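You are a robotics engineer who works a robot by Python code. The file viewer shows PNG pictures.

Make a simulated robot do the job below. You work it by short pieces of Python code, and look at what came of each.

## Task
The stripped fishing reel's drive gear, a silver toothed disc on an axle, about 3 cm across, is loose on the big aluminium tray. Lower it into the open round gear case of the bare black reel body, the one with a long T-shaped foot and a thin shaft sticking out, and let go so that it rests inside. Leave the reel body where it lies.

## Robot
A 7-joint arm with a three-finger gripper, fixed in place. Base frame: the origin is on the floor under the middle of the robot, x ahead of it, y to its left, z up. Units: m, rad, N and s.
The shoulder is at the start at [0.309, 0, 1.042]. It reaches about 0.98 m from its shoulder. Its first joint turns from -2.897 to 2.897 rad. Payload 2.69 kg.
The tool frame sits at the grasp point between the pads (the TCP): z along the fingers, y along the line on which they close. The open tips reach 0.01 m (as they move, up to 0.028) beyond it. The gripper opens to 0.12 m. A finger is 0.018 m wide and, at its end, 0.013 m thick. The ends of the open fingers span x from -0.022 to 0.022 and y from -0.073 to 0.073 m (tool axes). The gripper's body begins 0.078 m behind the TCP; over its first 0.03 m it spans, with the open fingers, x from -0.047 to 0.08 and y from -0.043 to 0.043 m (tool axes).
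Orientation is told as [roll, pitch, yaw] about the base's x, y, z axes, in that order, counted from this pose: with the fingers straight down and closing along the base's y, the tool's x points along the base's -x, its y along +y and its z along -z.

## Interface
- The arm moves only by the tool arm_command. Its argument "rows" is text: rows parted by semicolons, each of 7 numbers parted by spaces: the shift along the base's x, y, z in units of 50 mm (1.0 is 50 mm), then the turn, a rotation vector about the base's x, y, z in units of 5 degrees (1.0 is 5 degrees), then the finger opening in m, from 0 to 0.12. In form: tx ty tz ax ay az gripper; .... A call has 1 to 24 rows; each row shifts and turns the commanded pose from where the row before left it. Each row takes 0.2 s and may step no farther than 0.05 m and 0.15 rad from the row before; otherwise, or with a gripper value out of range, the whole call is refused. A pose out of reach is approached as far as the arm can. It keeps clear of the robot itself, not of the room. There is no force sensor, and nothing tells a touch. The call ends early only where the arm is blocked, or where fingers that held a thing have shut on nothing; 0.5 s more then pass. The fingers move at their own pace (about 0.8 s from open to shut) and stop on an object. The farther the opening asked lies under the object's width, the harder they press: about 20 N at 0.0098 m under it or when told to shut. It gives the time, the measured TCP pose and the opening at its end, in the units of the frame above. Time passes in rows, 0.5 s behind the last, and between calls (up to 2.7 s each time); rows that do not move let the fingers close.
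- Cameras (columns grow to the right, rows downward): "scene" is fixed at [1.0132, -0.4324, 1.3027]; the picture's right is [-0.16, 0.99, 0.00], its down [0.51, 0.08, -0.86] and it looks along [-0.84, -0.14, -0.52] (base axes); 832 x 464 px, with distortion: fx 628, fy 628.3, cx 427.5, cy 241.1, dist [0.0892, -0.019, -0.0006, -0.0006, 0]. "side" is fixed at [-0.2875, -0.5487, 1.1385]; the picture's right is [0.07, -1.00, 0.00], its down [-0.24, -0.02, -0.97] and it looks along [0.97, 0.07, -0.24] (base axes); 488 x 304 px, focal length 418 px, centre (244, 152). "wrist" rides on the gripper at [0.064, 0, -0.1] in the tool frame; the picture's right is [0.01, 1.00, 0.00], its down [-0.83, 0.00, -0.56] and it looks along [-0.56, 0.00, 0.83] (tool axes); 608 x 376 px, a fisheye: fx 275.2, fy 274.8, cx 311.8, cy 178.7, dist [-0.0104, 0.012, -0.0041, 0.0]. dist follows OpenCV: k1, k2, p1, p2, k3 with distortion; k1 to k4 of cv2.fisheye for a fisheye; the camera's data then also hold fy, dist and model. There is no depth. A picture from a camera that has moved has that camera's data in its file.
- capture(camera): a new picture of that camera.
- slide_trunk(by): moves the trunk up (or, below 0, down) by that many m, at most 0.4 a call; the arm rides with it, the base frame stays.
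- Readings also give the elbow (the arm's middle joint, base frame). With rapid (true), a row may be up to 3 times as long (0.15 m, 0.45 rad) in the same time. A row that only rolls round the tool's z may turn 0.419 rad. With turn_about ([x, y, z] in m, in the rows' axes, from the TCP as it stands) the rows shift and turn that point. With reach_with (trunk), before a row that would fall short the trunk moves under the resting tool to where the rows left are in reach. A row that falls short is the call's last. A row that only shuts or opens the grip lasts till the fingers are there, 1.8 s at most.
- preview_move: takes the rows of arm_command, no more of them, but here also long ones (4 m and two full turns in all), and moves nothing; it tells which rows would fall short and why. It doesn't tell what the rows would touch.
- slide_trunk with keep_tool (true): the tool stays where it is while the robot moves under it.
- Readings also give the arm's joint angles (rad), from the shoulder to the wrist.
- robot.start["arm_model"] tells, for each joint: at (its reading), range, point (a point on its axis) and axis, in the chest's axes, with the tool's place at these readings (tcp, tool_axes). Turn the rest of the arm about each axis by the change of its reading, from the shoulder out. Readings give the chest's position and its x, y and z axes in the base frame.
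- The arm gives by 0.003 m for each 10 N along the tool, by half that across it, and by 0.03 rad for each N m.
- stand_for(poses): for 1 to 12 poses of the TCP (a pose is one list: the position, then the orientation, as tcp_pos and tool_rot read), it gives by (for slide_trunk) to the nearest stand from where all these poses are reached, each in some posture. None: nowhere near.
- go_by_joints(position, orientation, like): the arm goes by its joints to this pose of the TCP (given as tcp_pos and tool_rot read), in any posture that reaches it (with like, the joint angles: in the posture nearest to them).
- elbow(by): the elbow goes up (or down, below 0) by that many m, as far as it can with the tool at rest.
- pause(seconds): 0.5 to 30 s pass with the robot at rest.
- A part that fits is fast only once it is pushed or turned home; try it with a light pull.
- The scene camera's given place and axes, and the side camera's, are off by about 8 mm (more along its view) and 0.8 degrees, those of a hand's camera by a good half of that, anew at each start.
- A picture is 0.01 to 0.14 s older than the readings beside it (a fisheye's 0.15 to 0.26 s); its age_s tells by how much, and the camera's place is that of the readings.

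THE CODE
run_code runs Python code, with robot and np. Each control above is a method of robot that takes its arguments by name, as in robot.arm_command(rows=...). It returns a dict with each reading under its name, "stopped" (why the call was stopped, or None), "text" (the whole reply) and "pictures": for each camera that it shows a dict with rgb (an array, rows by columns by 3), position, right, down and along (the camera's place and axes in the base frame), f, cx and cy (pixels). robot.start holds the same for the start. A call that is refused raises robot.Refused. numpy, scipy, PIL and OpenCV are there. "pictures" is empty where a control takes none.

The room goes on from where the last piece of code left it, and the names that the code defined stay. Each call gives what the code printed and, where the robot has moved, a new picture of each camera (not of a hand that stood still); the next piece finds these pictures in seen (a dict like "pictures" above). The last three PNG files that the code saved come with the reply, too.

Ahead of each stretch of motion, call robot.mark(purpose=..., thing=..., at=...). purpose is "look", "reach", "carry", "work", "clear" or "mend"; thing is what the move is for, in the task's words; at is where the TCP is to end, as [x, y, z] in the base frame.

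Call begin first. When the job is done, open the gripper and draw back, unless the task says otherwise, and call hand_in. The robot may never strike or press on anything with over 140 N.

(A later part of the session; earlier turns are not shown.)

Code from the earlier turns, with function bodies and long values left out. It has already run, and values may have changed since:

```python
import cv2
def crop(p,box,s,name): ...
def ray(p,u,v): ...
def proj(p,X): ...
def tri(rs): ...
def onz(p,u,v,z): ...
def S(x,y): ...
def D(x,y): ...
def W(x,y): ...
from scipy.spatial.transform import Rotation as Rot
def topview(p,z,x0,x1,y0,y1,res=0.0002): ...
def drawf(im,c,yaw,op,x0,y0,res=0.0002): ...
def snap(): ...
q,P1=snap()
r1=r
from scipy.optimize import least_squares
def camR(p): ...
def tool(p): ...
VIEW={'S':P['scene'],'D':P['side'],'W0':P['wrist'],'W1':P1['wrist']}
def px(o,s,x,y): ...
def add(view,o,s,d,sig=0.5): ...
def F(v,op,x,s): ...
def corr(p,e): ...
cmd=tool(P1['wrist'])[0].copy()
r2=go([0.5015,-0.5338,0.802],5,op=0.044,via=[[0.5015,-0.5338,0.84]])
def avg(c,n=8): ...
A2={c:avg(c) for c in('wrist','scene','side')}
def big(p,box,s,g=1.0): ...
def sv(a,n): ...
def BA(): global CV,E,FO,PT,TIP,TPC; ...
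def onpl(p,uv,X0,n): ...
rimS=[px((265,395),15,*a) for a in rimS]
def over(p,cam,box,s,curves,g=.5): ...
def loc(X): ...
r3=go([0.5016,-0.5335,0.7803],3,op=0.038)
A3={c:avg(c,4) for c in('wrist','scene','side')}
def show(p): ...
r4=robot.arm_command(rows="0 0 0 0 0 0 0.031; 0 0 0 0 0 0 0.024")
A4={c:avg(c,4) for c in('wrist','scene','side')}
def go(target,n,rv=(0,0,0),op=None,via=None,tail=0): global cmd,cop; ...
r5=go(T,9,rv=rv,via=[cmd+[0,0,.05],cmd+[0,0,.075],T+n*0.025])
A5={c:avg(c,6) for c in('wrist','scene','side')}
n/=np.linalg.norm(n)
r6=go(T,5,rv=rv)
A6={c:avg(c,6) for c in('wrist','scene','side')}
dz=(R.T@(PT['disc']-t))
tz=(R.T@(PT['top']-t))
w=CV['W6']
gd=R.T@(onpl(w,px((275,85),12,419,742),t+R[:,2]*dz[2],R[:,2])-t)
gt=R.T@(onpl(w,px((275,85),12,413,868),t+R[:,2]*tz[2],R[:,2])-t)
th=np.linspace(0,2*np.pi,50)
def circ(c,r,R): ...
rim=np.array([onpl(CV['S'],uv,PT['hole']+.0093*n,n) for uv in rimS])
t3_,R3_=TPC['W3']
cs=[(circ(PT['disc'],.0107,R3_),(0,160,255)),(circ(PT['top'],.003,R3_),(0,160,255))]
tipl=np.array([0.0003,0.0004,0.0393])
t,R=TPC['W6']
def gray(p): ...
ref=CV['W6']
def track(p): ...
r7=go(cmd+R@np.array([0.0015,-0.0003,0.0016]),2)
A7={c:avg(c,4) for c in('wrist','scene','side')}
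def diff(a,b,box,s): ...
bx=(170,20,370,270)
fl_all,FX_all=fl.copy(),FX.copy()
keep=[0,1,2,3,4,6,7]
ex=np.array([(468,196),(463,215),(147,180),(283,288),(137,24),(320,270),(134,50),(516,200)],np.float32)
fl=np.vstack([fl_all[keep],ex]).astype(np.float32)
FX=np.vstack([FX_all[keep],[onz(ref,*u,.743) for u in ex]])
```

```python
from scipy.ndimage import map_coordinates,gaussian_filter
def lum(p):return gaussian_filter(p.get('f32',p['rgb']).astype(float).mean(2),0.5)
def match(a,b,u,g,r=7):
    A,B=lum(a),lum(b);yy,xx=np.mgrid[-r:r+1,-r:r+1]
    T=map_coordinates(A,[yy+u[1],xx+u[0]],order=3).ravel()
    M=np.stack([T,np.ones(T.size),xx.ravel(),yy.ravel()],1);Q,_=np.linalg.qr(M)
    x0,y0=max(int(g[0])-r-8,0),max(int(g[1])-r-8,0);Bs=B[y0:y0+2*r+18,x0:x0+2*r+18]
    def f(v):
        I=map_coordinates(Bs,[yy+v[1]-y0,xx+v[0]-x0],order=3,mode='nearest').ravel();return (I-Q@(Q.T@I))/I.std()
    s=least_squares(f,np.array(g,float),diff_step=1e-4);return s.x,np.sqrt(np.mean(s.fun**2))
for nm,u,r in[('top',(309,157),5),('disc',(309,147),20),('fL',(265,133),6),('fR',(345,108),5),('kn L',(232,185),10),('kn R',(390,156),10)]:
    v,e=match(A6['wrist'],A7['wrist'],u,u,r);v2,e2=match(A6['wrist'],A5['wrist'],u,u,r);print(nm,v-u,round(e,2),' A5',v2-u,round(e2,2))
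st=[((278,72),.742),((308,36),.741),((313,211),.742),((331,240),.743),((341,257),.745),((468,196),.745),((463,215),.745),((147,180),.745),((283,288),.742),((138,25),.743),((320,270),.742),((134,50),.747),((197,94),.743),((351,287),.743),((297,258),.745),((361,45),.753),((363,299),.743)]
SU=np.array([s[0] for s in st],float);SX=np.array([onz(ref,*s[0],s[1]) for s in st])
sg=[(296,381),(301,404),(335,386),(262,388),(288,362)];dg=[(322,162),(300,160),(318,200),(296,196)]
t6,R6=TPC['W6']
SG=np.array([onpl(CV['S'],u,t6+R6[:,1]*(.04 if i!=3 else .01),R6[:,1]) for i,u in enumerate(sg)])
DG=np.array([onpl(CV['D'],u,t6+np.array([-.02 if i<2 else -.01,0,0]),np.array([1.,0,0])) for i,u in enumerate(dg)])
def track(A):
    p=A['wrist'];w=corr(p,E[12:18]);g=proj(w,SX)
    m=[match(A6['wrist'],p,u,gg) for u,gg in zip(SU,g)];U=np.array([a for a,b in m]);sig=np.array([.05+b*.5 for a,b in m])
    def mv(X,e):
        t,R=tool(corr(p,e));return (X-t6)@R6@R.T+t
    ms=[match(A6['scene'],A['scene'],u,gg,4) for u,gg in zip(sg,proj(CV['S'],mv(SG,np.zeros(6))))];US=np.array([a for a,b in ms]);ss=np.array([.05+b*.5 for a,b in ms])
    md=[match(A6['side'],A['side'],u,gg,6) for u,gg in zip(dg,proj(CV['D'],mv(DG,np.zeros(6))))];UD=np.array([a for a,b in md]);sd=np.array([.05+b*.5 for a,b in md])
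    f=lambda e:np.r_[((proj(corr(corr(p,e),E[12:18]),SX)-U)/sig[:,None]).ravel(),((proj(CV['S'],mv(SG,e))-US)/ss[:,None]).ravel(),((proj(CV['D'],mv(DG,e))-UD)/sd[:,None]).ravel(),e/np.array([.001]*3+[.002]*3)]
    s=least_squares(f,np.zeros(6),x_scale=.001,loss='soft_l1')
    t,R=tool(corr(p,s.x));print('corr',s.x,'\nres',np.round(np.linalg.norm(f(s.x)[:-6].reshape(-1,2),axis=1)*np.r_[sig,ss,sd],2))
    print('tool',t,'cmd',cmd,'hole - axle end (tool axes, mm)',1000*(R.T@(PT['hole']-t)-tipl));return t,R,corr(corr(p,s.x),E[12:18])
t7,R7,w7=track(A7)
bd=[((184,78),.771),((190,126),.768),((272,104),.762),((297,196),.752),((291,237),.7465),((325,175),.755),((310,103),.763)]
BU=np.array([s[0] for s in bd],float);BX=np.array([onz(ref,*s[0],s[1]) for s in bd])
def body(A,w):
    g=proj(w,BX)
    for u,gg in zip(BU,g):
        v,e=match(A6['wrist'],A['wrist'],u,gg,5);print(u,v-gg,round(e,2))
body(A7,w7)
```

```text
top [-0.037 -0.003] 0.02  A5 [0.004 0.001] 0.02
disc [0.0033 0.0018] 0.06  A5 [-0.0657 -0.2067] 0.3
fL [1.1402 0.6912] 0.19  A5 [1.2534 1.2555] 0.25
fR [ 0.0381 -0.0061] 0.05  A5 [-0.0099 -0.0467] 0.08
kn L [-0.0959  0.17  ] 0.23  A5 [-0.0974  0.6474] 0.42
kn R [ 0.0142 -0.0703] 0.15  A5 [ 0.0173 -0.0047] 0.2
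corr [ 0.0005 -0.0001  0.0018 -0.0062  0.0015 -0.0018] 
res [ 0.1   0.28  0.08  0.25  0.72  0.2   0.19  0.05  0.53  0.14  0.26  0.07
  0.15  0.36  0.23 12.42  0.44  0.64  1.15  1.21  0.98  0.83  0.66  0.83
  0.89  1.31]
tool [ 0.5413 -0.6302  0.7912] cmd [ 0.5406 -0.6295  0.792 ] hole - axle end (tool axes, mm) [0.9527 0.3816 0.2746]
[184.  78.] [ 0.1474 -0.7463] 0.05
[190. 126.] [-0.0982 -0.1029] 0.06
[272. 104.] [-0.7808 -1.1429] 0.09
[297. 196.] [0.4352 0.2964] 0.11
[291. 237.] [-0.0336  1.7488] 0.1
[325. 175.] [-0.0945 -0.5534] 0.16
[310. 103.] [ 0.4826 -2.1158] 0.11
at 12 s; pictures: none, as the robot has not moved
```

```python
for u in sg:print('S',u,[ (np.round(v-u,2),round(e,2)) for v,e in[match(A6['scene'],A7['scene'],u,np.array(u)+[1.5,-.3],4)]])
for u in dg+[(309,224),(315,204)]:print('D',u,[ (np.round(v-u,2),round(e,2)) for v,e in[match(A6['side'],A7['side'],u,np.array(u)+[-.3,.8],6)]])
for u in SU:print('W',u,[ (np.round(v-u,2),round(e,2)) for v,e in[match(A6['wrist'],A7['wrist'],u,np.array(u)+[1,2.5],7)]])
am=robot.start['arm_model']
def fk(r):
    T=np.eye(4)
    for a,p,q0,q in zip(am['axis'],am['point'],am['at'],r['joint angles']):
        a=np.array(a)/np.linalg.norm(a);Rj=Rot.from_rotvec(a*(q-q0)).as_matrix();M=np.eye(4);M[:3,:3]=Rj;M[:3,3]=p-Rj@p;T=T@M
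    C=np.array(r['chest axes']).T
    return C@(T[:3,:3]@am['tcp']+T[:3,3])+r['chest position'],C@T[:3,:3]@np.array(am['tool_axes']).T
for r_,A in[(r1,P1),(r2,A2),(r3,A3),(r4,A4),(r5,A5),(r6,A6),(r7,A7)]:
    t,R=fk(r_);print(t,Rot.from_matrix(R@np.diag([-1,1,-1])).as_euler('xyz'),r_['tcp_pos'],tool(A['wrist'])[0])
```

```text
S (296, 381) [(array([ 1.99, -0.49]), np.float64(0.32))]
S (301, 404) [(array([ 1.94, -0.95]), np.float64(0.2))]
S (335, 386) [(array([ 1.69, -0.84]), np.float64(0.1))]
S (262, 388) [(array([ 2.47, -0.38]), np.float64(0.75))]
S (288, 362) [(array([ 1.95, -0.79]), np.float64(0.04))]
D (322, 162) [(array([-0.3 ,  0.83]), np.float64(0.51))]
D (300, 160) [(array([-0.45,  0.75]), np.float64(0.17))]
D (318, 200) [(array([-0.36,  0.58]), np.float64(0.26))]
D (296, 196) [(array([-0.34,  0.19]), np.float64(0.57))]
D (309, 224) [(array([-0.33,  0.82]), np.float64(0.4))]
D (315, 204) [(array([-0.38,  0.51]), np.float64(0.32))]
W [278.  72.] [(array([0.61, 2.15]), np.float64(0.06))]
W [308.  36.] [(array([1.04, 1.47]), np.float64(0.02))]
W [313. 211.] [(array([0.88, 3.16]), np.float64(0.1))]
W [331. 240.] [(array([0.94, 3.24]), np.float64(0.19))]
W [341. 257.] [(array([0.39, 2.47]), np.float64(0.52))]
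W [468. 196.] [(array([2.02, 3.23]), np.float64(0.09))]
W [463. 215.] [(array([1.83, 3.22]), np.float64(0.1))]
W [147. 180.] [(array([-0.45,  2.38]), np.float64(0.06))]
W [283. 288.] [(array([0.6 , 2.75]), np.float64(0.12))]
W [138.  25.] [(array([-1.45,  0.96]), np.float64(0.04))]
W [320. 270.] [(array([0.83, 2.84]), np.float64(0.1))]
W [134.  50.] [(array([-1.44,  1.43]), np.float64(0.1))]
W [197.  94.] [(array([-0.59,  2.08]), np.float64(0.05))]
W [351. 287.] [(array([0.94, 2.76]), np.float64(0.04))]
W [297. 258.] [(array([0.8 , 2.99]), np.float64(0.08))]
W [361.  45.] [(array([2.07, 1.77]), np.float64(0.4))]
W [363. 299.] [(array([0.76, 2.65]), np.float64(0.17))]
[ 0.5121 -0.5317  0.8721] [ 0.0009 -0.0001 -0.8063] [0.5116, -0.5328, 0.8694] [ 0.5109 -0.5348  0.87  ]
[ 0.5041 -0.5302  0.8048] [-0.0019 -0.0007 -0.8026] [0.5026, -0.5323, 0.8023] [ 0.5006 -0.5329  0.8027]
[ 0.5029 -0.5313  0.7836] [-0.0033  0.0004 -0.8039] [0.5023, -0.5313, 0.7812] [ 0.5008 -0.5334  0.7797]
[ 0.5024 -0.5313  0.783 ] [-0.0022  0.0054 -0.8062] [0.5014, -0.5313, 0.7811] [ 0.501  -0.5331  0.7807]
[ 0.5514 -0.6257  0.8358] [-0.16   0.124 -0.817] [0.5496, -0.628, 0.835] [ 0.5497 -0.6272  0.8337]
[ 0.5447 -0.6281  0.7965] [-0.1809  0.1122 -0.8104] [0.5433, -0.6304, 0.7934] [ 0.5431 -0.6303  0.7936]
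[ 0.5423 -0.6277  0.7964] [-0.1813  0.1106 -0.8097] [0.5405, -0.628, 0.7932] [ 0.54   -0.6295  0.7926]
at 12 s; pictures: none, as the robot has not moved
```

```python
A8={c:avg(c,6) for c in('wrist','scene','side')}
for u in SU[[0,1,2,5,7,9,13]]:print('W',u,[ (np.round(v-u,2),round(e,2)) for v,e in[match(A6['wrist'],A8['wrist'],u,np.array(u)+[1,2.5],7),match(A6['wrist'],seen['wrist'],u,np.array(u)+[1,2.5],7)]])
for u in sg:print('S',u,[ (np.round(v-u,2),round(e,2)) for v,e in[match(A7['scene'],A8['scene'],u,np.array(u),4)]])
for d in([-.0022,.0011,-.00087],):
    w=dict(ref);w['position']=ref['position']+d;print(np.round(proj(w,SX)-SU,2)[[0,1,2,5,7,9,13]])
print(np.round(proj(ref,SX)-SU,3)[:3])
show(A8['wrist'])
```

```text
W [278.  72.] [(array([0.61, 2.15]), np.float64(0.06)), (array([0.61, 2.15]), np.float64(0.06))]
W [308.  36.] [(array([1.03, 1.47]), np.float64(0.02)), (array([1.04, 1.49]), np.float64(0.02))]
W [313. 211.] [(array([0.89, 3.16]), np.float64(0.09)), (array([0.89, 3.16]), np.float64(0.1))]
W [468. 196.] [(array([2.02, 3.23]), np.float64(0.09)), (array([2.01, 3.23]), np.float64(0.09))]
W [147. 180.] [(array([-0.45,  2.38]), np.float64(0.06)), (array([-0.45,  2.38]), np.float64(0.06))]
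W [138.  25.] [(array([-1.46,  0.95]), np.float64(0.04)), (array([-1.45,  0.96]), np.float64(0.04))]
W [351. 287.] [(array([0.94, 2.76]), np.float64(0.04)), (array([0.94, 2.77]), np.float64(0.04))]
S (296, 381) [(array([-0., -0.]), np.float64(0.02))]
S (301, 404) [(array([-0.  ,  0.01]), np.float64(0.01))]
S (335, 386) [(array([-0.,  0.]), np.float64(0.01))]
S (262, 388) [(array([-0.07,  0.03]), np.float64(0.07))]
S (288, 362) [(array([-0.01, -0.  ]), np.float64(0.0))]
[[0.95 4.06]
 [1.08 3.97]
 [0.87 3.57]
 [0.48 3.8 ]
 [0.69 2.99]
 [0.07 2.9 ]
 [0.56 2.56]]
[[ 0. -0.]
 [-0.  0.]
 [ 0. -0.]]
tool [ 0.54   -0.6295  0.7926] [-0.1807  0.1108 -0.8113]
at 12 s; pictures: none, as the robot has not moved
```

```python
tipl=np.array([0.0003,0.0004,0.0399])
good=[0,1,2,3,5,6,7,8,9,10,11,12,13,14,16]
def track(A):
    p=A['wrist'];w=corr(p,E[12:18]);X=SX[good];g=proj(w,X)
    m=[match(A6['wrist'],p,u,gg) for u,gg in zip(SU[good],g)];U=np.array([a for a,b in m]);sig=np.array([.05+b*.5 for a,b in m])
    f=lambda e:np.r_[((proj(corr(corr(p,e),E[12:18]),X)-U)/sig[:,None]).ravel(),e/np.array([.001]*3+[.003]*3)]
    s=least_squares(f,np.zeros(6),x_scale=.001,loss='soft_l1')
    t,R=tool(corr(p,s.x));print('corr',s.x,'\nres',np.round(np.linalg.norm(f(s.x)[:-6].reshape(-1,2),axis=1)*sig,2))
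    print('tool',t,'cmd',cmd,'hole - axle end (tool axes, mm)',1000*(R.T@(PT['hole']-t)-tipl));return t,R,corr(corr(p,s.x),E[12:18])
t,R,w=track(A8)
robot.mark(purpose="carry",thing="drive gear",at=list(map(float,PT['hole']+n*0.038)))
r9=go(cmd+R@np.array([0.001,0.00035,-0.0007]),1)
```

```text
corr [ 0.0007  0.0005  0.002  -0.0031  0.0008 -0.0019] 
res [0.13 0.03 0.04 0.11 0.05 0.03 0.15 0.16 0.07 0.03 0.04 0.03 0.03 0.08
 0.14]
tool [ 0.5416 -0.6304  0.7911] cmd [ 0.5406 -0.6295  0.792 ] hole - axle end (tool axes, mm) [ 1.1238  0.3196 -0.3651]
time_s: 12.4
tcp_pos: [0.5412, -0.6274, 0.7938]
tool_rot: [-0.183, 0.11, -0.81]
opening: 0.0289
joint angles: [0.962, 1.124, -0.389, 1.07, 0.164, 1.03, -0.433]
elbow: [0.5081, -0.3111, 1.1771]
joints allow a turn about the tool's z of: [3.84, -2.967]
trunk travel left (down, up): [-0.338, 0.248]
chest position: [0.3113, -0.0001, 1.0408]
chest axes: [[1.0, 0.0, -0.001], [0.0, 1.0, 0.0011], [0.001, -0.0011, 1.0]]
at 12 s; pictures: scene, wrist, side
```

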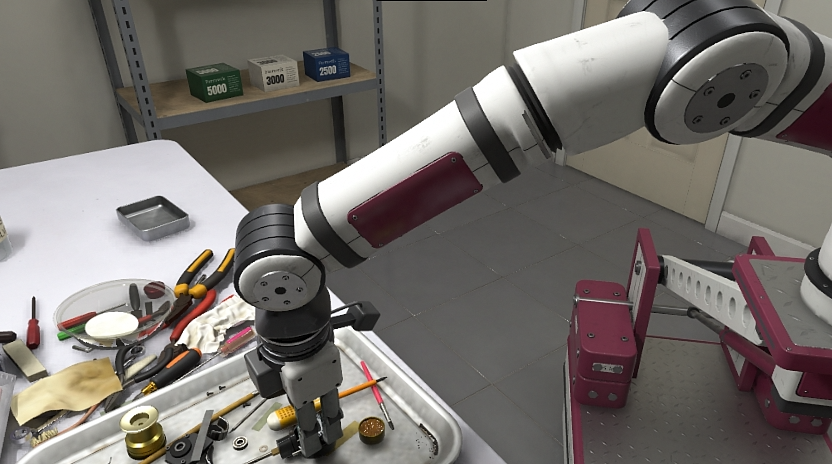

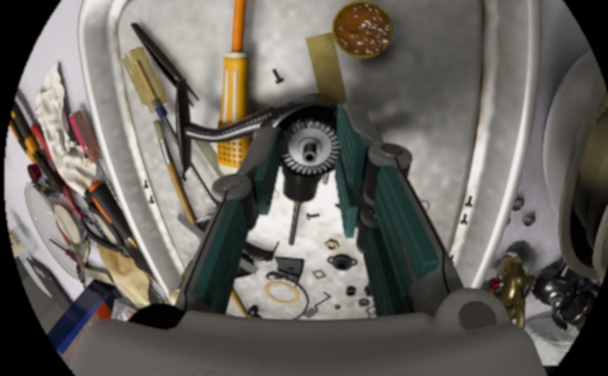

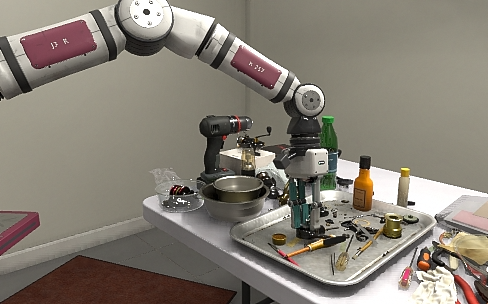

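```python
A9={c:avg(c,4) for c in('side','scene','wrist')}
t9,R9,w9=track(A9);body(A9,w9)
bx=(230,365,400,464)
sv(np.hstack([diff(A6['scene'],A9['scene'],bx,4),diff(A8['scene'],A9['scene'],bx,4)]),'a.png')
sv(big(A9['wrist'],(265,85,355,185),10,.45),'b.png')
sv(big(A9['side'],(280,200,350,255),16,.6),'c.png')
```

```text
corr [ 0.001  -0.0005  0.0036 -0.0012  0.0012 -0.0006] 
res [0.15 0.05 0.09 0.23 0.02 0.03 9.03 0.12 0.11 0.06 0.04 0.47 0.12 0.1
 0.13]
tool [ 0.5411 -0.6292  0.7911] cmd [ 0.5403 -0.6285  0.7927] hole - axle end (tool axes, mm) [-0.1167 -0.1595 -0.3946]
[184.  78.] [-0.085  -1.0526] 0.2
[190. 126.] [-0.9059 -0.0605] 0.06
[272. 104.] [-1.464  -1.3269] 0.15
[297. 196.] [-0.1395 -0.174 ] 0.08
[291. 237.] [-0.3025  1.1196] 0.07
[325. 175.] [-0.6923 -1.2278] 0.19
[310. 103.] [ 0.5003 -2.9712] 0.12
at 12 s; pictures: a.png, b.png, c.png
```

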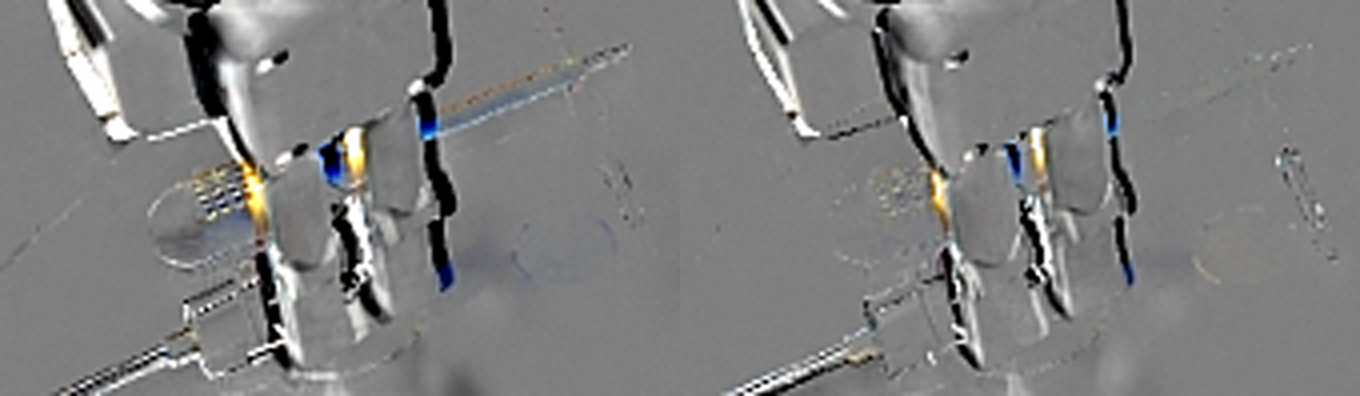

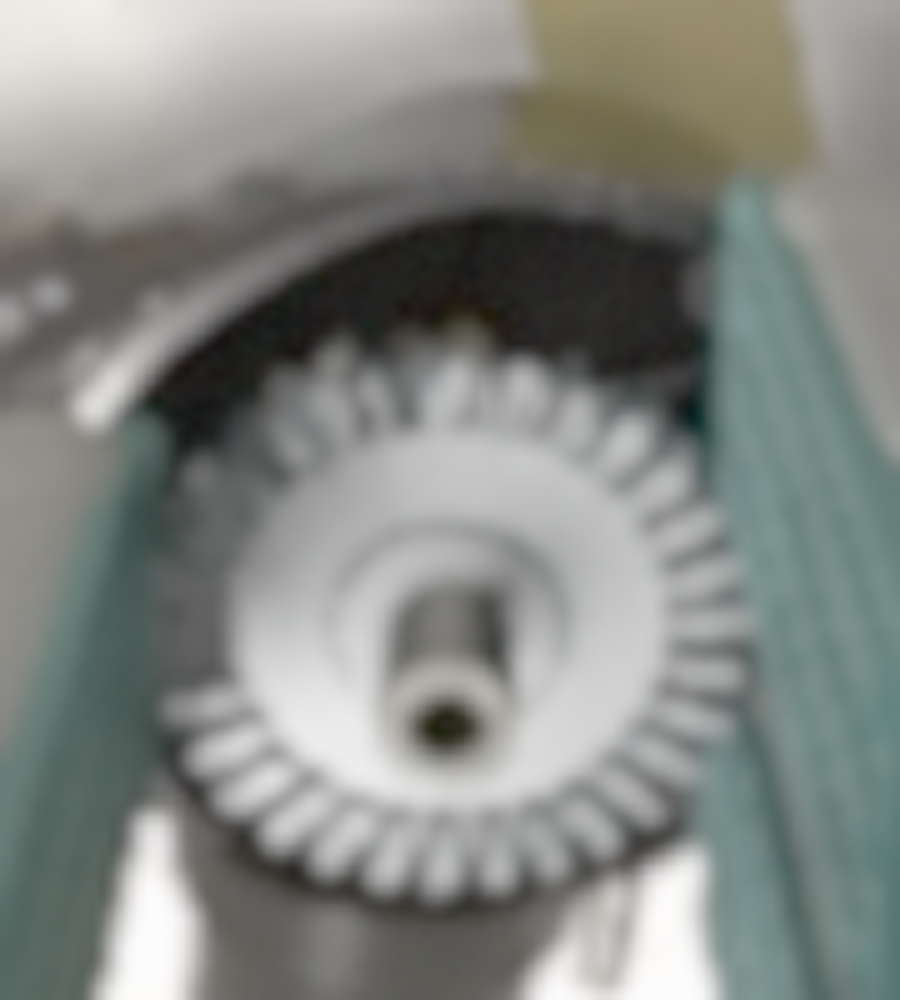

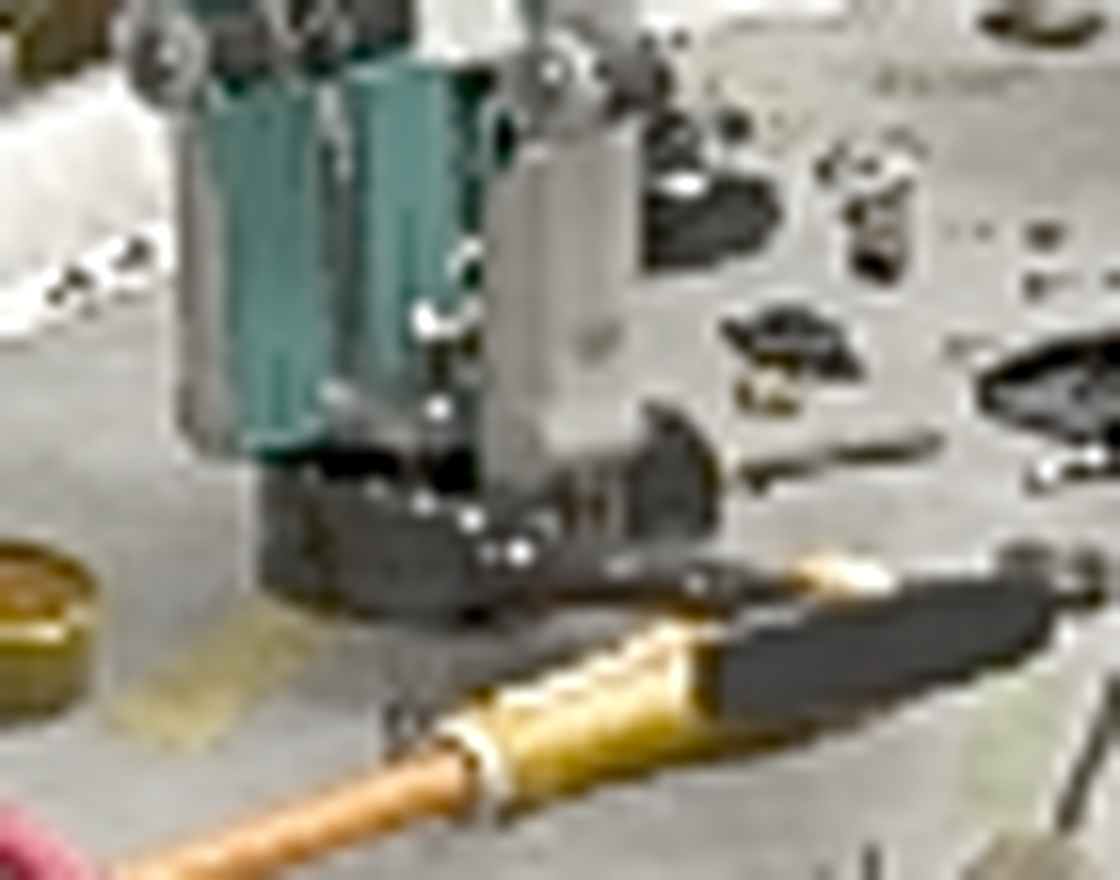

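```python
def rect(p,cam,h,res=0.0001,xr=(.035,-.055),yr=(-.035,.025),g=.5):
    xs=np.arange(xr[0],xr[1],-res);ys=np.arange(yr[0],yr[1],res);X,Y=np.meshgrid(xs,ys,indexing='ij')
    Q=PT['hole']+n*h+X.reshape(-1,1)*R6[:,0]+Y.reshape(-1,1)*R6[:,1]
    uv=proj(cam,Q).reshape(X.shape+(2,)).astype(np.float32)
    a=cv2.remap((255*(p['f32']/255)**g).astype(np.float32),uv[...,0],uv[...,1],cv2.INTER_CUBIC).clip(0,255).astype(np.uint8)
    for v in np.arange(-.05,.04,.01):
        i=int(round((xr[0]-v)/res));j=int(round((v-yr[0])/res))
        if 0<=i<a.shape[0]:a[i,::3]=(255,0,0)
        if 0<=j<a.shape[1]:a[::3,j]=(255,0,0)
    return a
sv(np.hstack([rect(A5['wrist'],CV['W5'],.009),rect(A6['wrist'],CV['W6'],.009),rect(A9['wrist'],w9,.009)]),'a.png')
bx=(285,215,355,255)
sv(np.vstack([np.hstack([big(A6['side'],bx,10,.6),big(A9['side'],bx,10,.6)]),np.hstack([diff(A6['side'],A8['side'],bx,10),diff(A6['side'],A9['side'],bx,10)])]),'b.png')
bx=(240,425,345,464)
sv(np.vstack([big(A6['scene'],bx,9,.6),big(A8['scene'],bx,9,.6),big(A9['scene'],bx,9,.6)]),'c.png')
for c,us,r in[('scene',[(275,451),(278,441),(283,457),(258,458),(270,423)],4),('side',[(337,227),(323,229),(297,235),(345,238),(335,243),(307,238)],3)]:
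    for u in us:print(c,u,[(np.round(v-u,2),round(e,2)) for v,e in[match(A6[c],B[c],u,u,r) for B in(A8,A9)]])
```

```text
scene (275, 451) [(array([ 0.23, -0.79]), np.float64(0.2)), (array([ 0.12, -0.54]), np.float64(0.19))]
scene (278, 441) [(array([ 0.5 , -0.73]), np.float64(0.14)), (array([ 0.23, -0.5 ]), np.float64(0.14))]
scene (283, 457) [(array([ 0.2 , -0.66]), np.float64(0.09)), (array([ 0.15, -0.55]), np.float64(0.09))]
scene (258, 458) [(array([ 0.05, -0.87]), np.float64(0.16)), (array([-0.73, -0.01]), np.float64(0.09))]
scene (270, 423) [(array([-0. , -0.2]), np.float64(0.05)), (array([-0.  , -0.25]), np.float64(0.06))]
side (337, 227) [(array([-0.04, -0.8 ]), np.float64(0.31)), (array([-0.1 ,  0.04]), np.float64(0.11))]
side (323, 229) [(array([-0.05,  0.03]), np.float64(0.2)), (array([-0.01,  0.15]), np.float64(0.16))]
side (297, 235) [(array([0.05, 0.54]), np.float64(0.1)), (array([0.1 , 0.33]), np.float64(0.08))]
side (345, 238) [(array([ 0.07, -0.04]), np.float64(0.11)), (array([0.24, 0.07]), np.float64(0.16))]
side (335, 243) [(array([ 0.39, -0.01]), np.float64(0.07)), (array([0.54, 0.08]), np.float64(0.09))]
side (307, 238) [(array([-0.64,  0.51]), np.float64(0.31)), (array([-0.52,  0.3 ]), np.float64(0.26))]
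at 12 s; pictures: a.png, b.png, c.png
```

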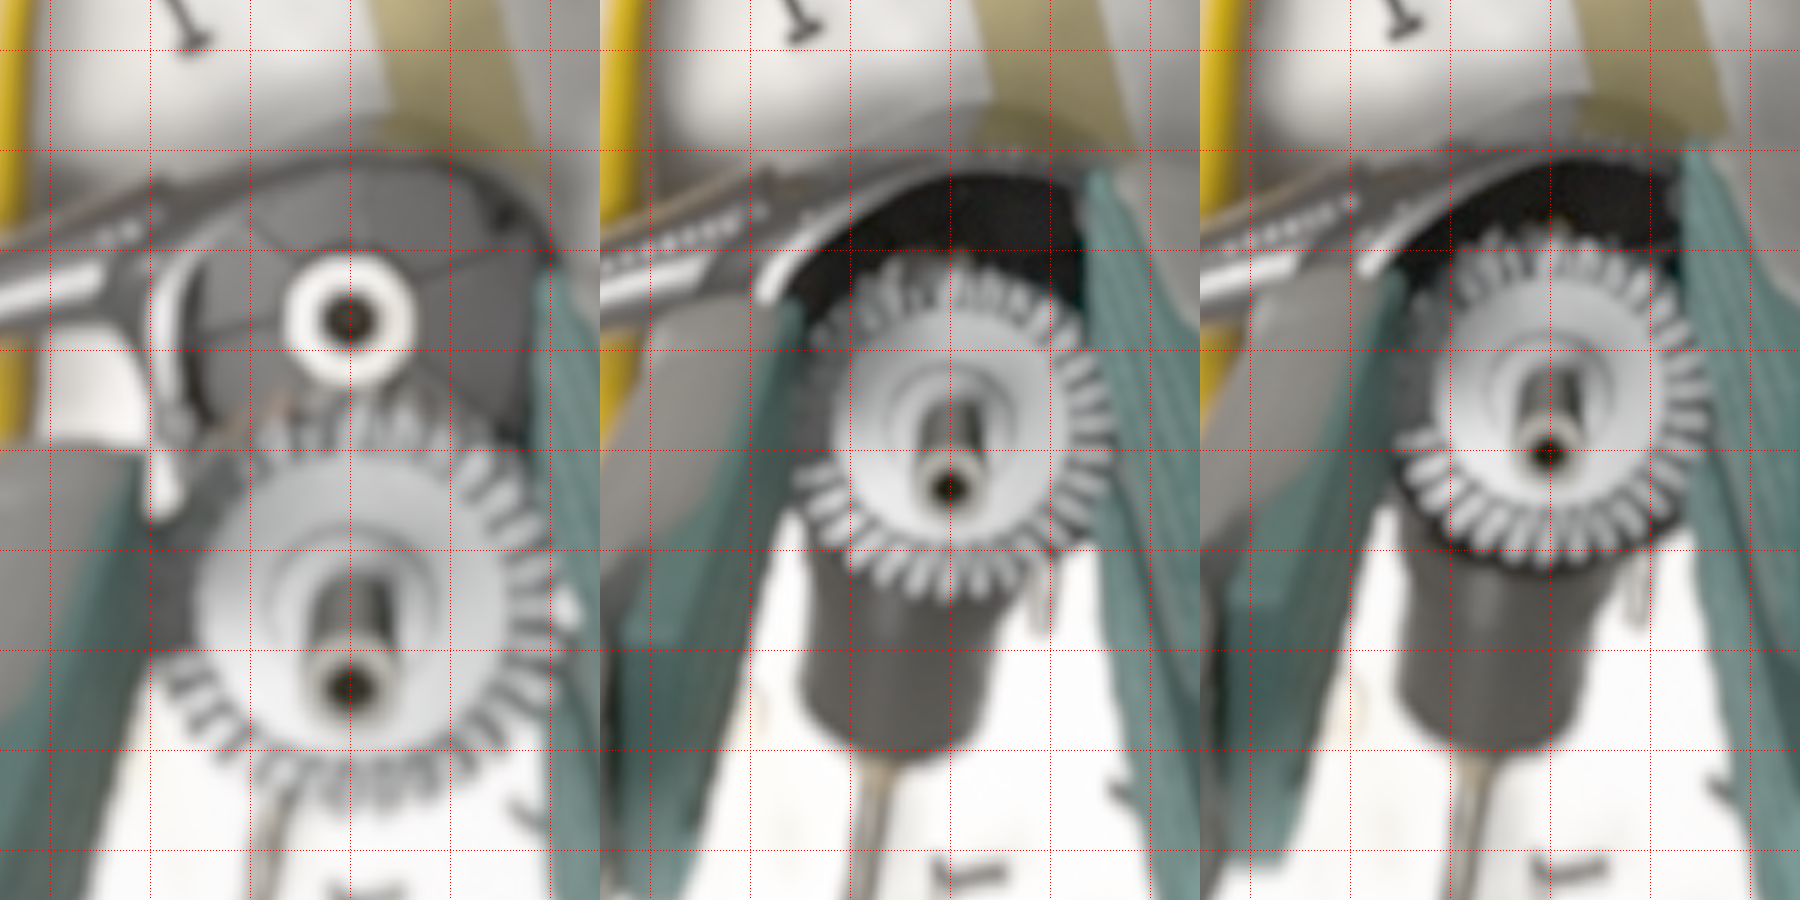

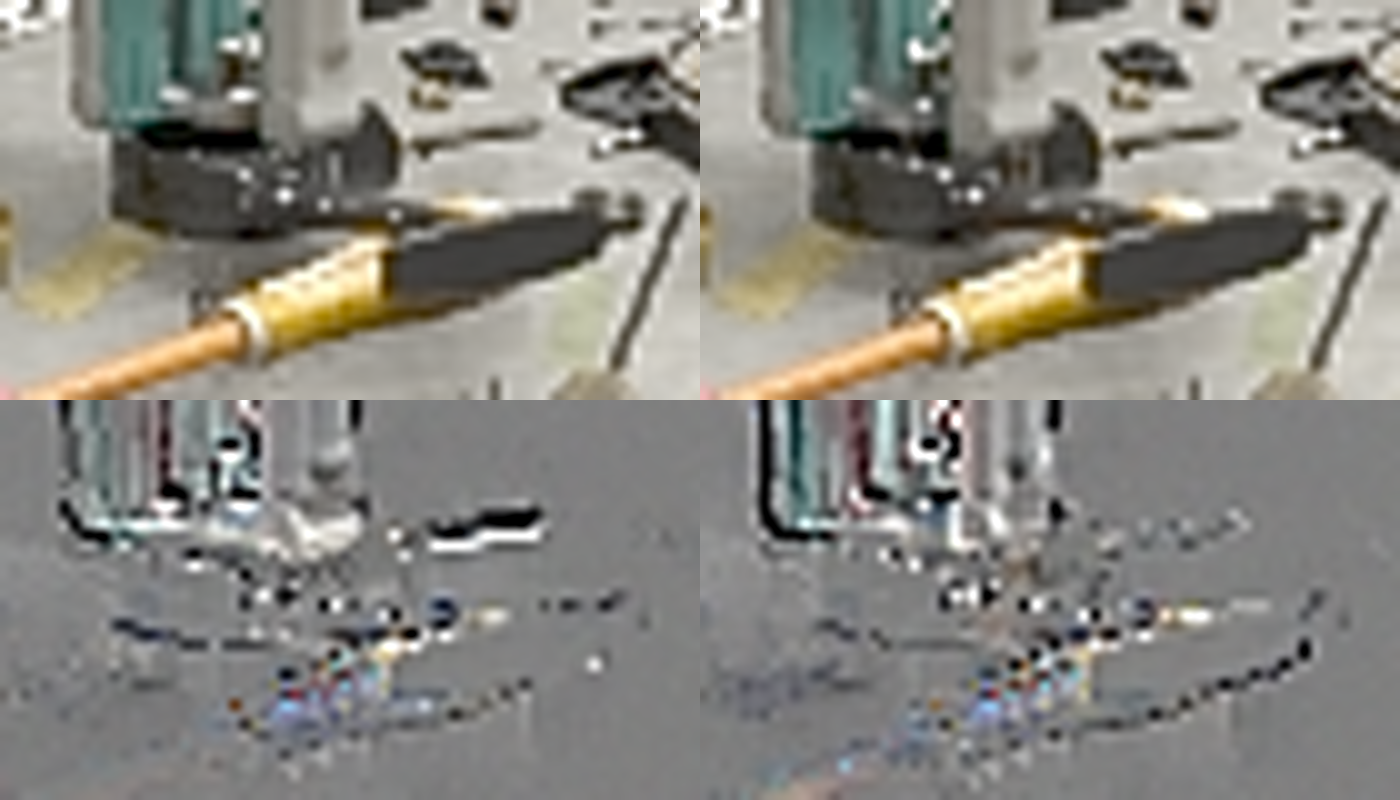

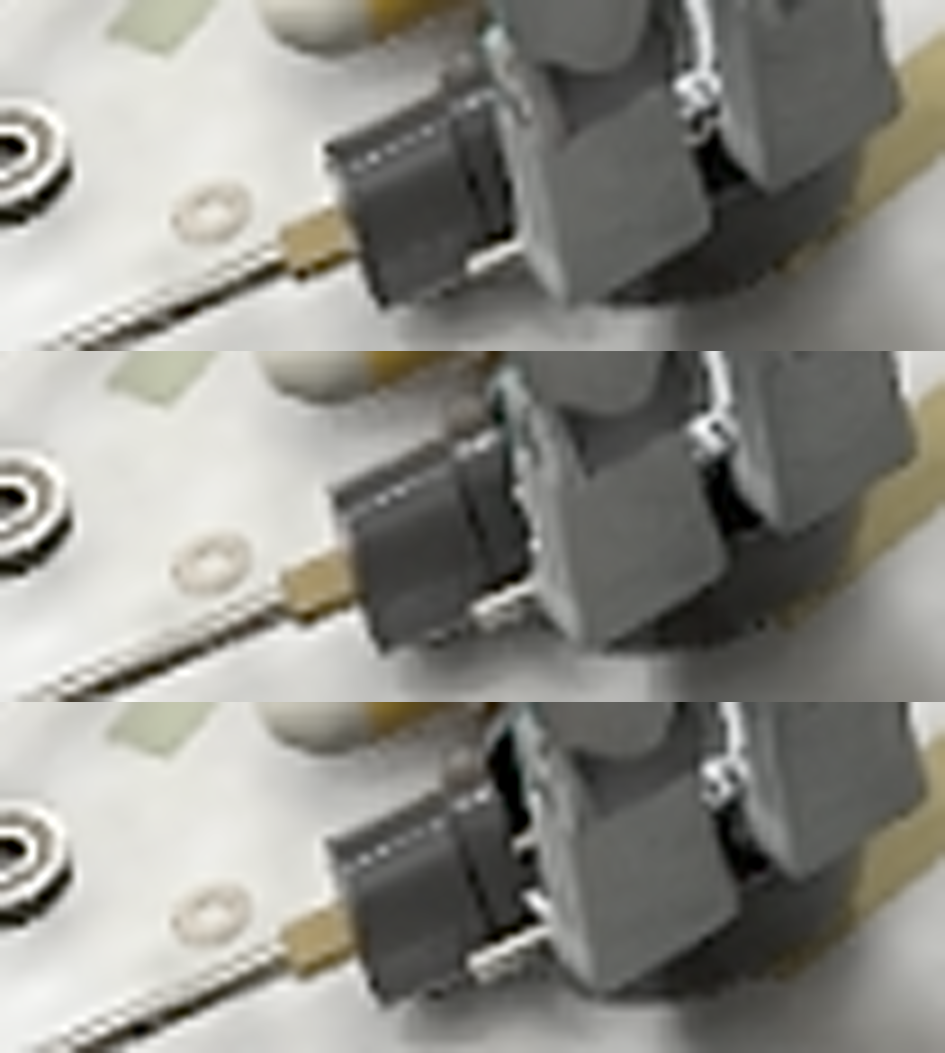

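```python
def lin(p):return gaussian_filter(p['f32'].mean(2),0.4)
def patch(L,cam,X,ex,ey,r,d=(0,0),st=0.0004):
    a=np.arange(-r,r+1e-9,st);I,J=np.meshgrid(a,a,indexing='ij')
    uv=proj(cam,X+I.reshape(-1,1)*ex+J.reshape(-1,1)*ey);return uv,I.ravel(),J.ravel()
from scipy.ndimage import spline_filter
def pmatch(La,ca,Lb,cb,X,r,ex=np.array([1.,0,0]),ey=np.array([0,1.,0])):
    ua,I,J=patch(La,ca,X,ex,ey,r);ub,_,_=patch(Lb,cb,X,ex,ey,r)
    T=map_coordinates(La,ua.T[::-1],order=3,prefilter=False)
    Q,_=np.linalg.qr(np.stack([T,np.ones(T.size),I,J],1))
    def f(d):
        V=map_coordinates(Lb,(ub+d).T[::-1],order=3,prefilter=False);return (V-Q@(Q.T@V))/V.std()
    s=least_squares(f,[.01,.01],diff_step=None);e=np.sqrt(np.mean(s.fun**2))
    W=s.jac.T@s.jac/len(T)/(e+.05)**2*4
    return proj(cb,X)[0]+s.x,s.x,e,np.linalg.cholesky(W+1e-6*np.eye(2)).T
SP=lambda p:spline_filter(lin(p))
L5,L6=SP(A5['wrist']),SP(A6['wrist'])
print('static A6->A5')
for i in good[:4]+[8,10,12,13]:
    u,d,e,W=pmatch(L6,CV['W6'],L5,CV['W5'],SX[i],.005);print(SU[i],np.round(d,2),round(e,2))
# body points (u,v in A6, height over the bearing along the case axis)
BP=[((273,103),.001),((189,126),.002),((184,76),.004),((187,163),.002),((291,238),0),((296,212),0),((218,134),.002),((253,110),.001),((318,91),-.008)]
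BX2=np.array([onpl(CV['W6'],u,PT['hole']+h*n,n) for u,h in BP])
print('body A6->A5')
for (u,h),X in zip(BP,BX2):
    _,d,e,W=pmatch(L6,CV['W6'],L5,CV['W5'],X,.003,R6[:,0],R6[:,1]);print(u,np.round(d,2),round(e,2))
BP+=[((298,197),.005),((325,178),.005),((285,186),.004),((315,190),.004),((281,162),.008),((318,174),.007)]
BX2=np.array([onpl(CV['W6'],u,PT['hole']+h*n,n) for u,h in BP])
SB=np.array([onpl(CV['S'],u,PT['hole']+h*n,n) for u,h in[((272,452),0),((277,441),.003),((282,458),0),((255,460),0),((293,454),.003)]])
DB=np.array([onpl(CV['D'],u,PT['hole']+h*n,n) for u,h in[((338,227),0),((324,229),0),((296,235),-.007)]]+[PT['footA'],PT['footB']])
LS6,LD6=SP(A6['scene']),SP(A6['side'])
def bodyfit(A,w,t,R):
    ob=[];Lw,Ls,Ld=SP(A['wrist']),SP(A['scene']),SP(A['side'])
    for X in BX2:ob.append((w,X,*pmatch(L6,CV['W6'],Lw,w,X,.0025,R6[:,0],R6[:,1])))
    for X in SB:ob.append((CV['S'],X,*pmatch(LS6,CV['S'],Ls,CV['S'],X,.004,CV['S']['right'],CV['S']['down'])))
    for X in DB:ob.append((CV['D'],X,*pmatch(LD6,CV['D'],Ld,CV['D'],X,.006,CV['D']['right'],CV['D']['down'])))
    H=PT['hole']
    def f(e):
        Rr=Rot.from_rotvec(e[3:]).as_matrix()
        return np.concatenate([W@(proj(c,H+e[:3]+Rr@(X-H))[0]-u) for c,X,u,d,_,W in ob])
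    s=least_squares(f,np.zeros(6),x_scale=.001,loss='soft_l1')
    print('body move mm',s.x[:3]*1000,'deg',np.degrees(s.x[3:]),'res',np.round(np.linalg.norm(f(s.x).reshape(-1,2),axis=1),1))
    off=R.T@(H+s.x[:3]-t)-tipl;print('hole - axle end',off*1000);return off,s.x
t8,R8,w8=track(A8);bodyfit(A8,w8,t8,R8)
good=[0,1,2,3,5,6,8,9,10,11,13,14,16]
t9,R9,w9=track(A9);off,_=bodyfit(A9,w9,t9,R9)
```

```text
static A6->A5
[278.  72.] [-0.08  0.21] 0.13
[308.  36.] [0.12 0.14] 0.05
[313. 211.] [-0.07  0.01] 0.15
[331. 240.] [-0.09  0.18] 0.3
[283. 288.] [ 0.13 -0.04] 0.31
[320. 270.] [-0.08  0.2 ] 0.18
[197.  94.] [-3.72 -4.88] 0.42
[351. 287.] [-0.2  -0.28] 0.19
body A6->A5
(273, 103) [-0.48  0.26] 0.11
(189, 126) [-0.18  0.38] 0.09
(184, 76) [-2.05  0.15] 0.34
(187, 163) [-0.97  2.02] 0.31
(291, 238) [ 0.05 -0.5 ] 0.13
(296, 212) [-0.    0.41] 0.18
(218, 134) [-0.37  0.3 ] 0.23
(253, 110) [-1.23  1.03] 0.4
(318, 91) [-0.21 -0.  ] 0.1
corr [ 0.0007  0.0005  0.002  -0.0031  0.0008 -0.0019] 
res [0.13 0.03 0.04 0.11 0.05 0.03 0.15 0.16 0.07 0.03 0.04 0.03 0.03 0.08
 0.14]
tool [ 0.5416 -0.6304  0.7911] cmd [ 0.5403 -0.6285  0.7927] hole - axle end (tool axes, mm) [ 1.1238  0.3196 -0.3651]
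body move mm [-0.2684  0.0683 -0.0559] deg [-0.0477 -0.3759  0.3995] res [1.2 1.2 2.9 2.  5.1 1.3 0.5 1.2 1.1 1.7 1.1 1.6 1.4 3.4 0.  5.4 2.8 3.8
 0.2 3.6 5.  0.1 2.7 0.5 0.6]
hole - axle end [ 1.3512  0.1895 -0.2591]
corr [ 0.0009 -0.0005  0.0036 -0.0011  0.0014 -0.0006] 
res [0.13 0.06 0.1  0.23 0.03 0.02 0.1  0.12 0.06 0.02 0.11 0.1  0.14]
tool [ 0.541  -0.6292  0.7911] cmd [ 0.5403 -0.6285  0.7927] hole - axle end (tool axes, mm) [-0.1265 -0.1521 -0.3886]
body move mm [-0.6344 -0.1466 -0.2974] deg [0.041  0.0435 0.3249] res [1.5 2.3 2.9 0.9 6.5 0.8 1.5 2.6 2.9 1.9 1.1 1.9 0.3 1.4 0.1 3.1 1.8 2.5
 0.6 2.2 2.6 1.  0.4 1.5 1.1]
hole - axle end [ 0.171  -0.6438  0.0384]
at 12 s; pictures: none, as the robot has not moved
```

```python
r10=go(cmd+R9@np.array([0.0002,-0.0007,0.0]),1)
```

```text
time_s: 12.6
tcp_pos: [0.5411, -0.6273, 0.7936]
tool_rot: [-0.182, 0.11, -0.81]
opening: 0.0289
joint angles: [0.962, 1.124, -0.389, 1.07, 0.164, 1.03, -0.433]
elbow: [0.5081, -0.3111, 1.1771]
joints allow a turn about the tool's z of: [3.84, -2.967]
trunk travel left (down, up): [-0.338, 0.248]
chest position: [0.3113, -0.0001, 1.0408]
chest axes: [[1.0, 0.0, -0.001], [0.0, 1.0, 0.0011], [0.001, -0.0011, 1.0]]
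at 13 s; pictures: scene, wrist, side
```

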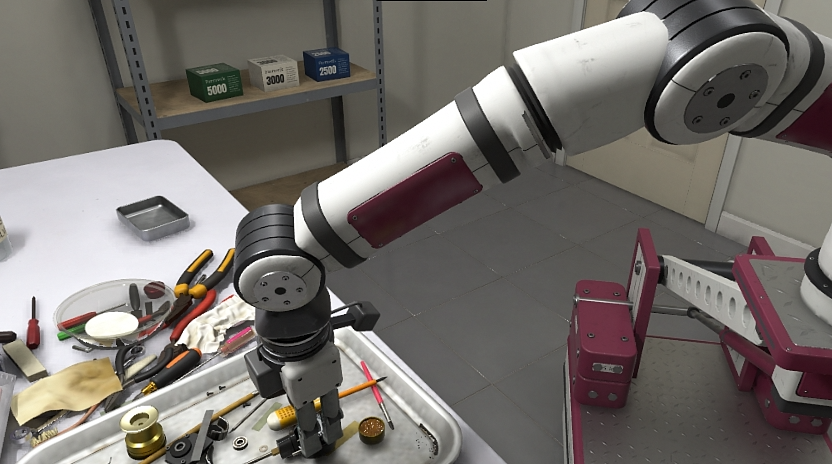

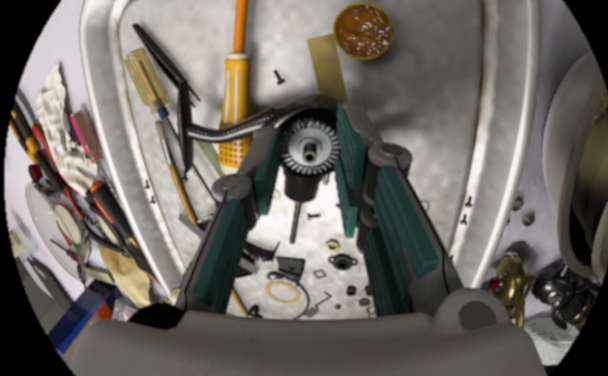

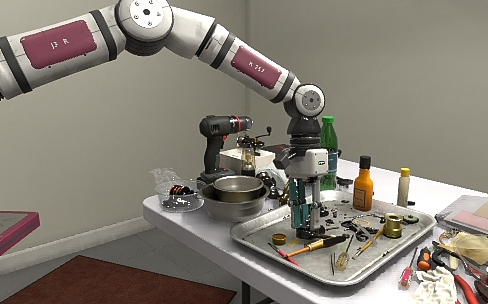

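```python
A10={c:avg(c,4) for c in('side','scene','wrist')}
t10,R10,w10=track(A10);off,_=bodyfit(A10,w10,t10,R10)
bx=(230,365,400,464)
sv(np.hstack([diff(A6['scene'],A10['scene'],bx,4),diff(A9['scene'],A10['scene'],bx,4)]),'a.png')
bx=(285,215,355,255)
sv(np.hstack([big(A10['side'],bx,10,.6),diff(A9['side'],A10['side'],bx,10)]),'b.png')
```

```text
corr [ 0.0002 -0.0007  0.0023 -0.0018  0.0017 -0.0008] 
res [0.08 0.02 0.11 0.15 0.05 0.04 0.15 0.08 0.08 0.22 0.09 0.06 0.1 ]
tool [ 0.5402 -0.6289  0.7922] cmd [ 0.5396 -0.6289  0.7929] hole - axle end (tool axes, mm) [-1.0032  0.495   0.4984]
body move mm [-0.7326 -0.2417 -0.1836] deg [0.3175 0.0598 0.2976] res [1.  0.7 2.8 1.5 1.8 3.2 1.5 1.  3.9 1.1 1.6 1.2 0.9 2.5 0.4 2.8 1.7 2.1
 0.5 1.4 4.4 1.2 0.6 2.5 1.6]
hole - axle end [-0.6942 -0.1515  0.8382]
at 13 s; pictures: a.png, b.png
```

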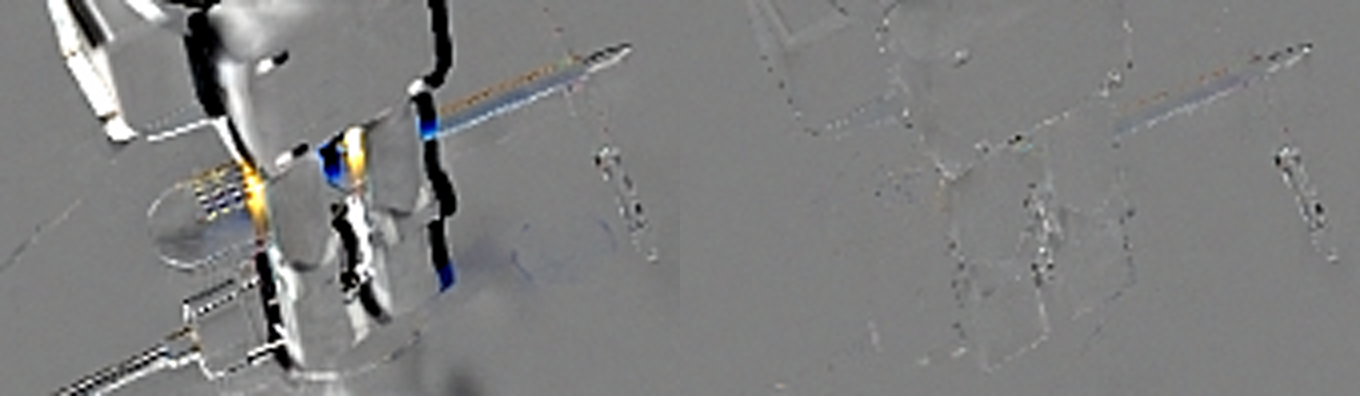

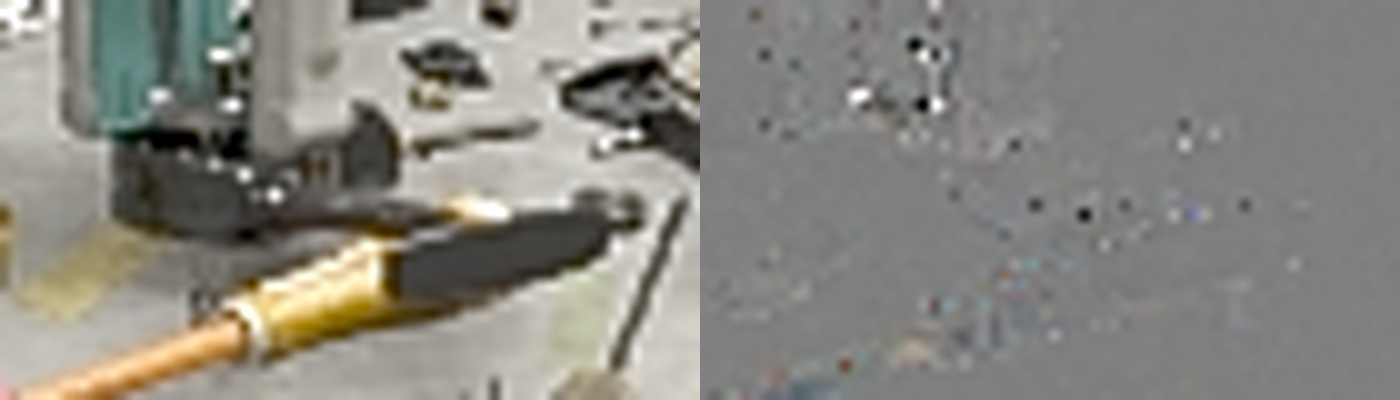

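```python
r11=go(cmd+R10@np.array([-0.00085,0.00055,0.0004]),1)
print(robot.pause(seconds=0.5)['text'])
A11={c:avg(c,4) for c in('side','scene','wrist')}
t11,R11,w11=track(A11);off,_=bodyfit(A11,w11,t11,R11)
bx=(230,365,400,464)
sv(np.hstack([diff(A6['scene'],A11['scene'],bx,4),diff(A10['scene'],A11['scene'],bx,4)]),'a.png')
bx=(285,215,355,255)
sv(np.hstack([big(A11['side'],bx,10,.6),diff(A10['side'],A11['side'],bx,10)]),'b.png')
```

```text
time_s: 13.1
tcp_pos: [0.5414, -0.6281, 0.7919]
tool_rot: [-0.182, 0.112, -0.81]
opening: 0.0289
joint angles: [0.962, 1.129, -0.389, 1.061, 0.164, 1.035, -0.431]
elbow: [0.509, -0.3114, 1.1768]
joints allow a turn about the tool's z of: [3.84, -2.967]
trunk travel left (down, up): [-0.338, 0.248]
chest position: [0.3113, -0.0001, 1.0408]
chest axes: [[1.0, 0.0, -0.001], [0.0, 1.0, 0.001], [0.001, -0.001, 1.0]]
time_s: 13.6
tcp_pos: [0.5414, -0.6281, 0.7919]
tool_rot: [-0.182, 0.11, -0.81]
opening: 0.0289
joint angles: [0.962, 1.129, -0.387, 1.063, 0.164, 1.033, -0.431]
elbow: [0.509, -0.3114, 1.1768]
trunk travel left (down, up): [-0.338, 0.248]
chest position: [0.3113, -0.0001, 1.0408]
chest axes: [[1.0, 0.0, -0.001], [0.0, 1.0, 0.001], [0.001, -0.001, 1.0]]
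corr [-0.0004  0.0003  0.0021 -0.002   0.0009  0.0001] 
res [0.07 0.03 0.04 0.18 0.02 0.04 0.07 0.08 0.05 0.09 0.12 0.08 0.17]
tool [ 0.5409 -0.6295  0.7911] cmd [ 0.5405 -0.6291  0.7923] hole - axle end (tool axes, mm) [ 0.0356  0.1575 -0.4903]
body move mm [-0.8304 -0.1237 -0.2639] deg [ 0.0853 -0.0488  0.5414] res [1.  1.3 3.2 1.6 5.1 3.8 1.4 1.4 3.5 1.6 1.  3.  2.  1.8 0.4 5.2 3.  3.2
 0.3 3.9 7.3 3.6 1.6 2.  1.9]
hole - axle end [ 0.4877 -0.4612 -0.0575]
at 14 s; pictures: scene, wrist, side, a.png, b.png
```

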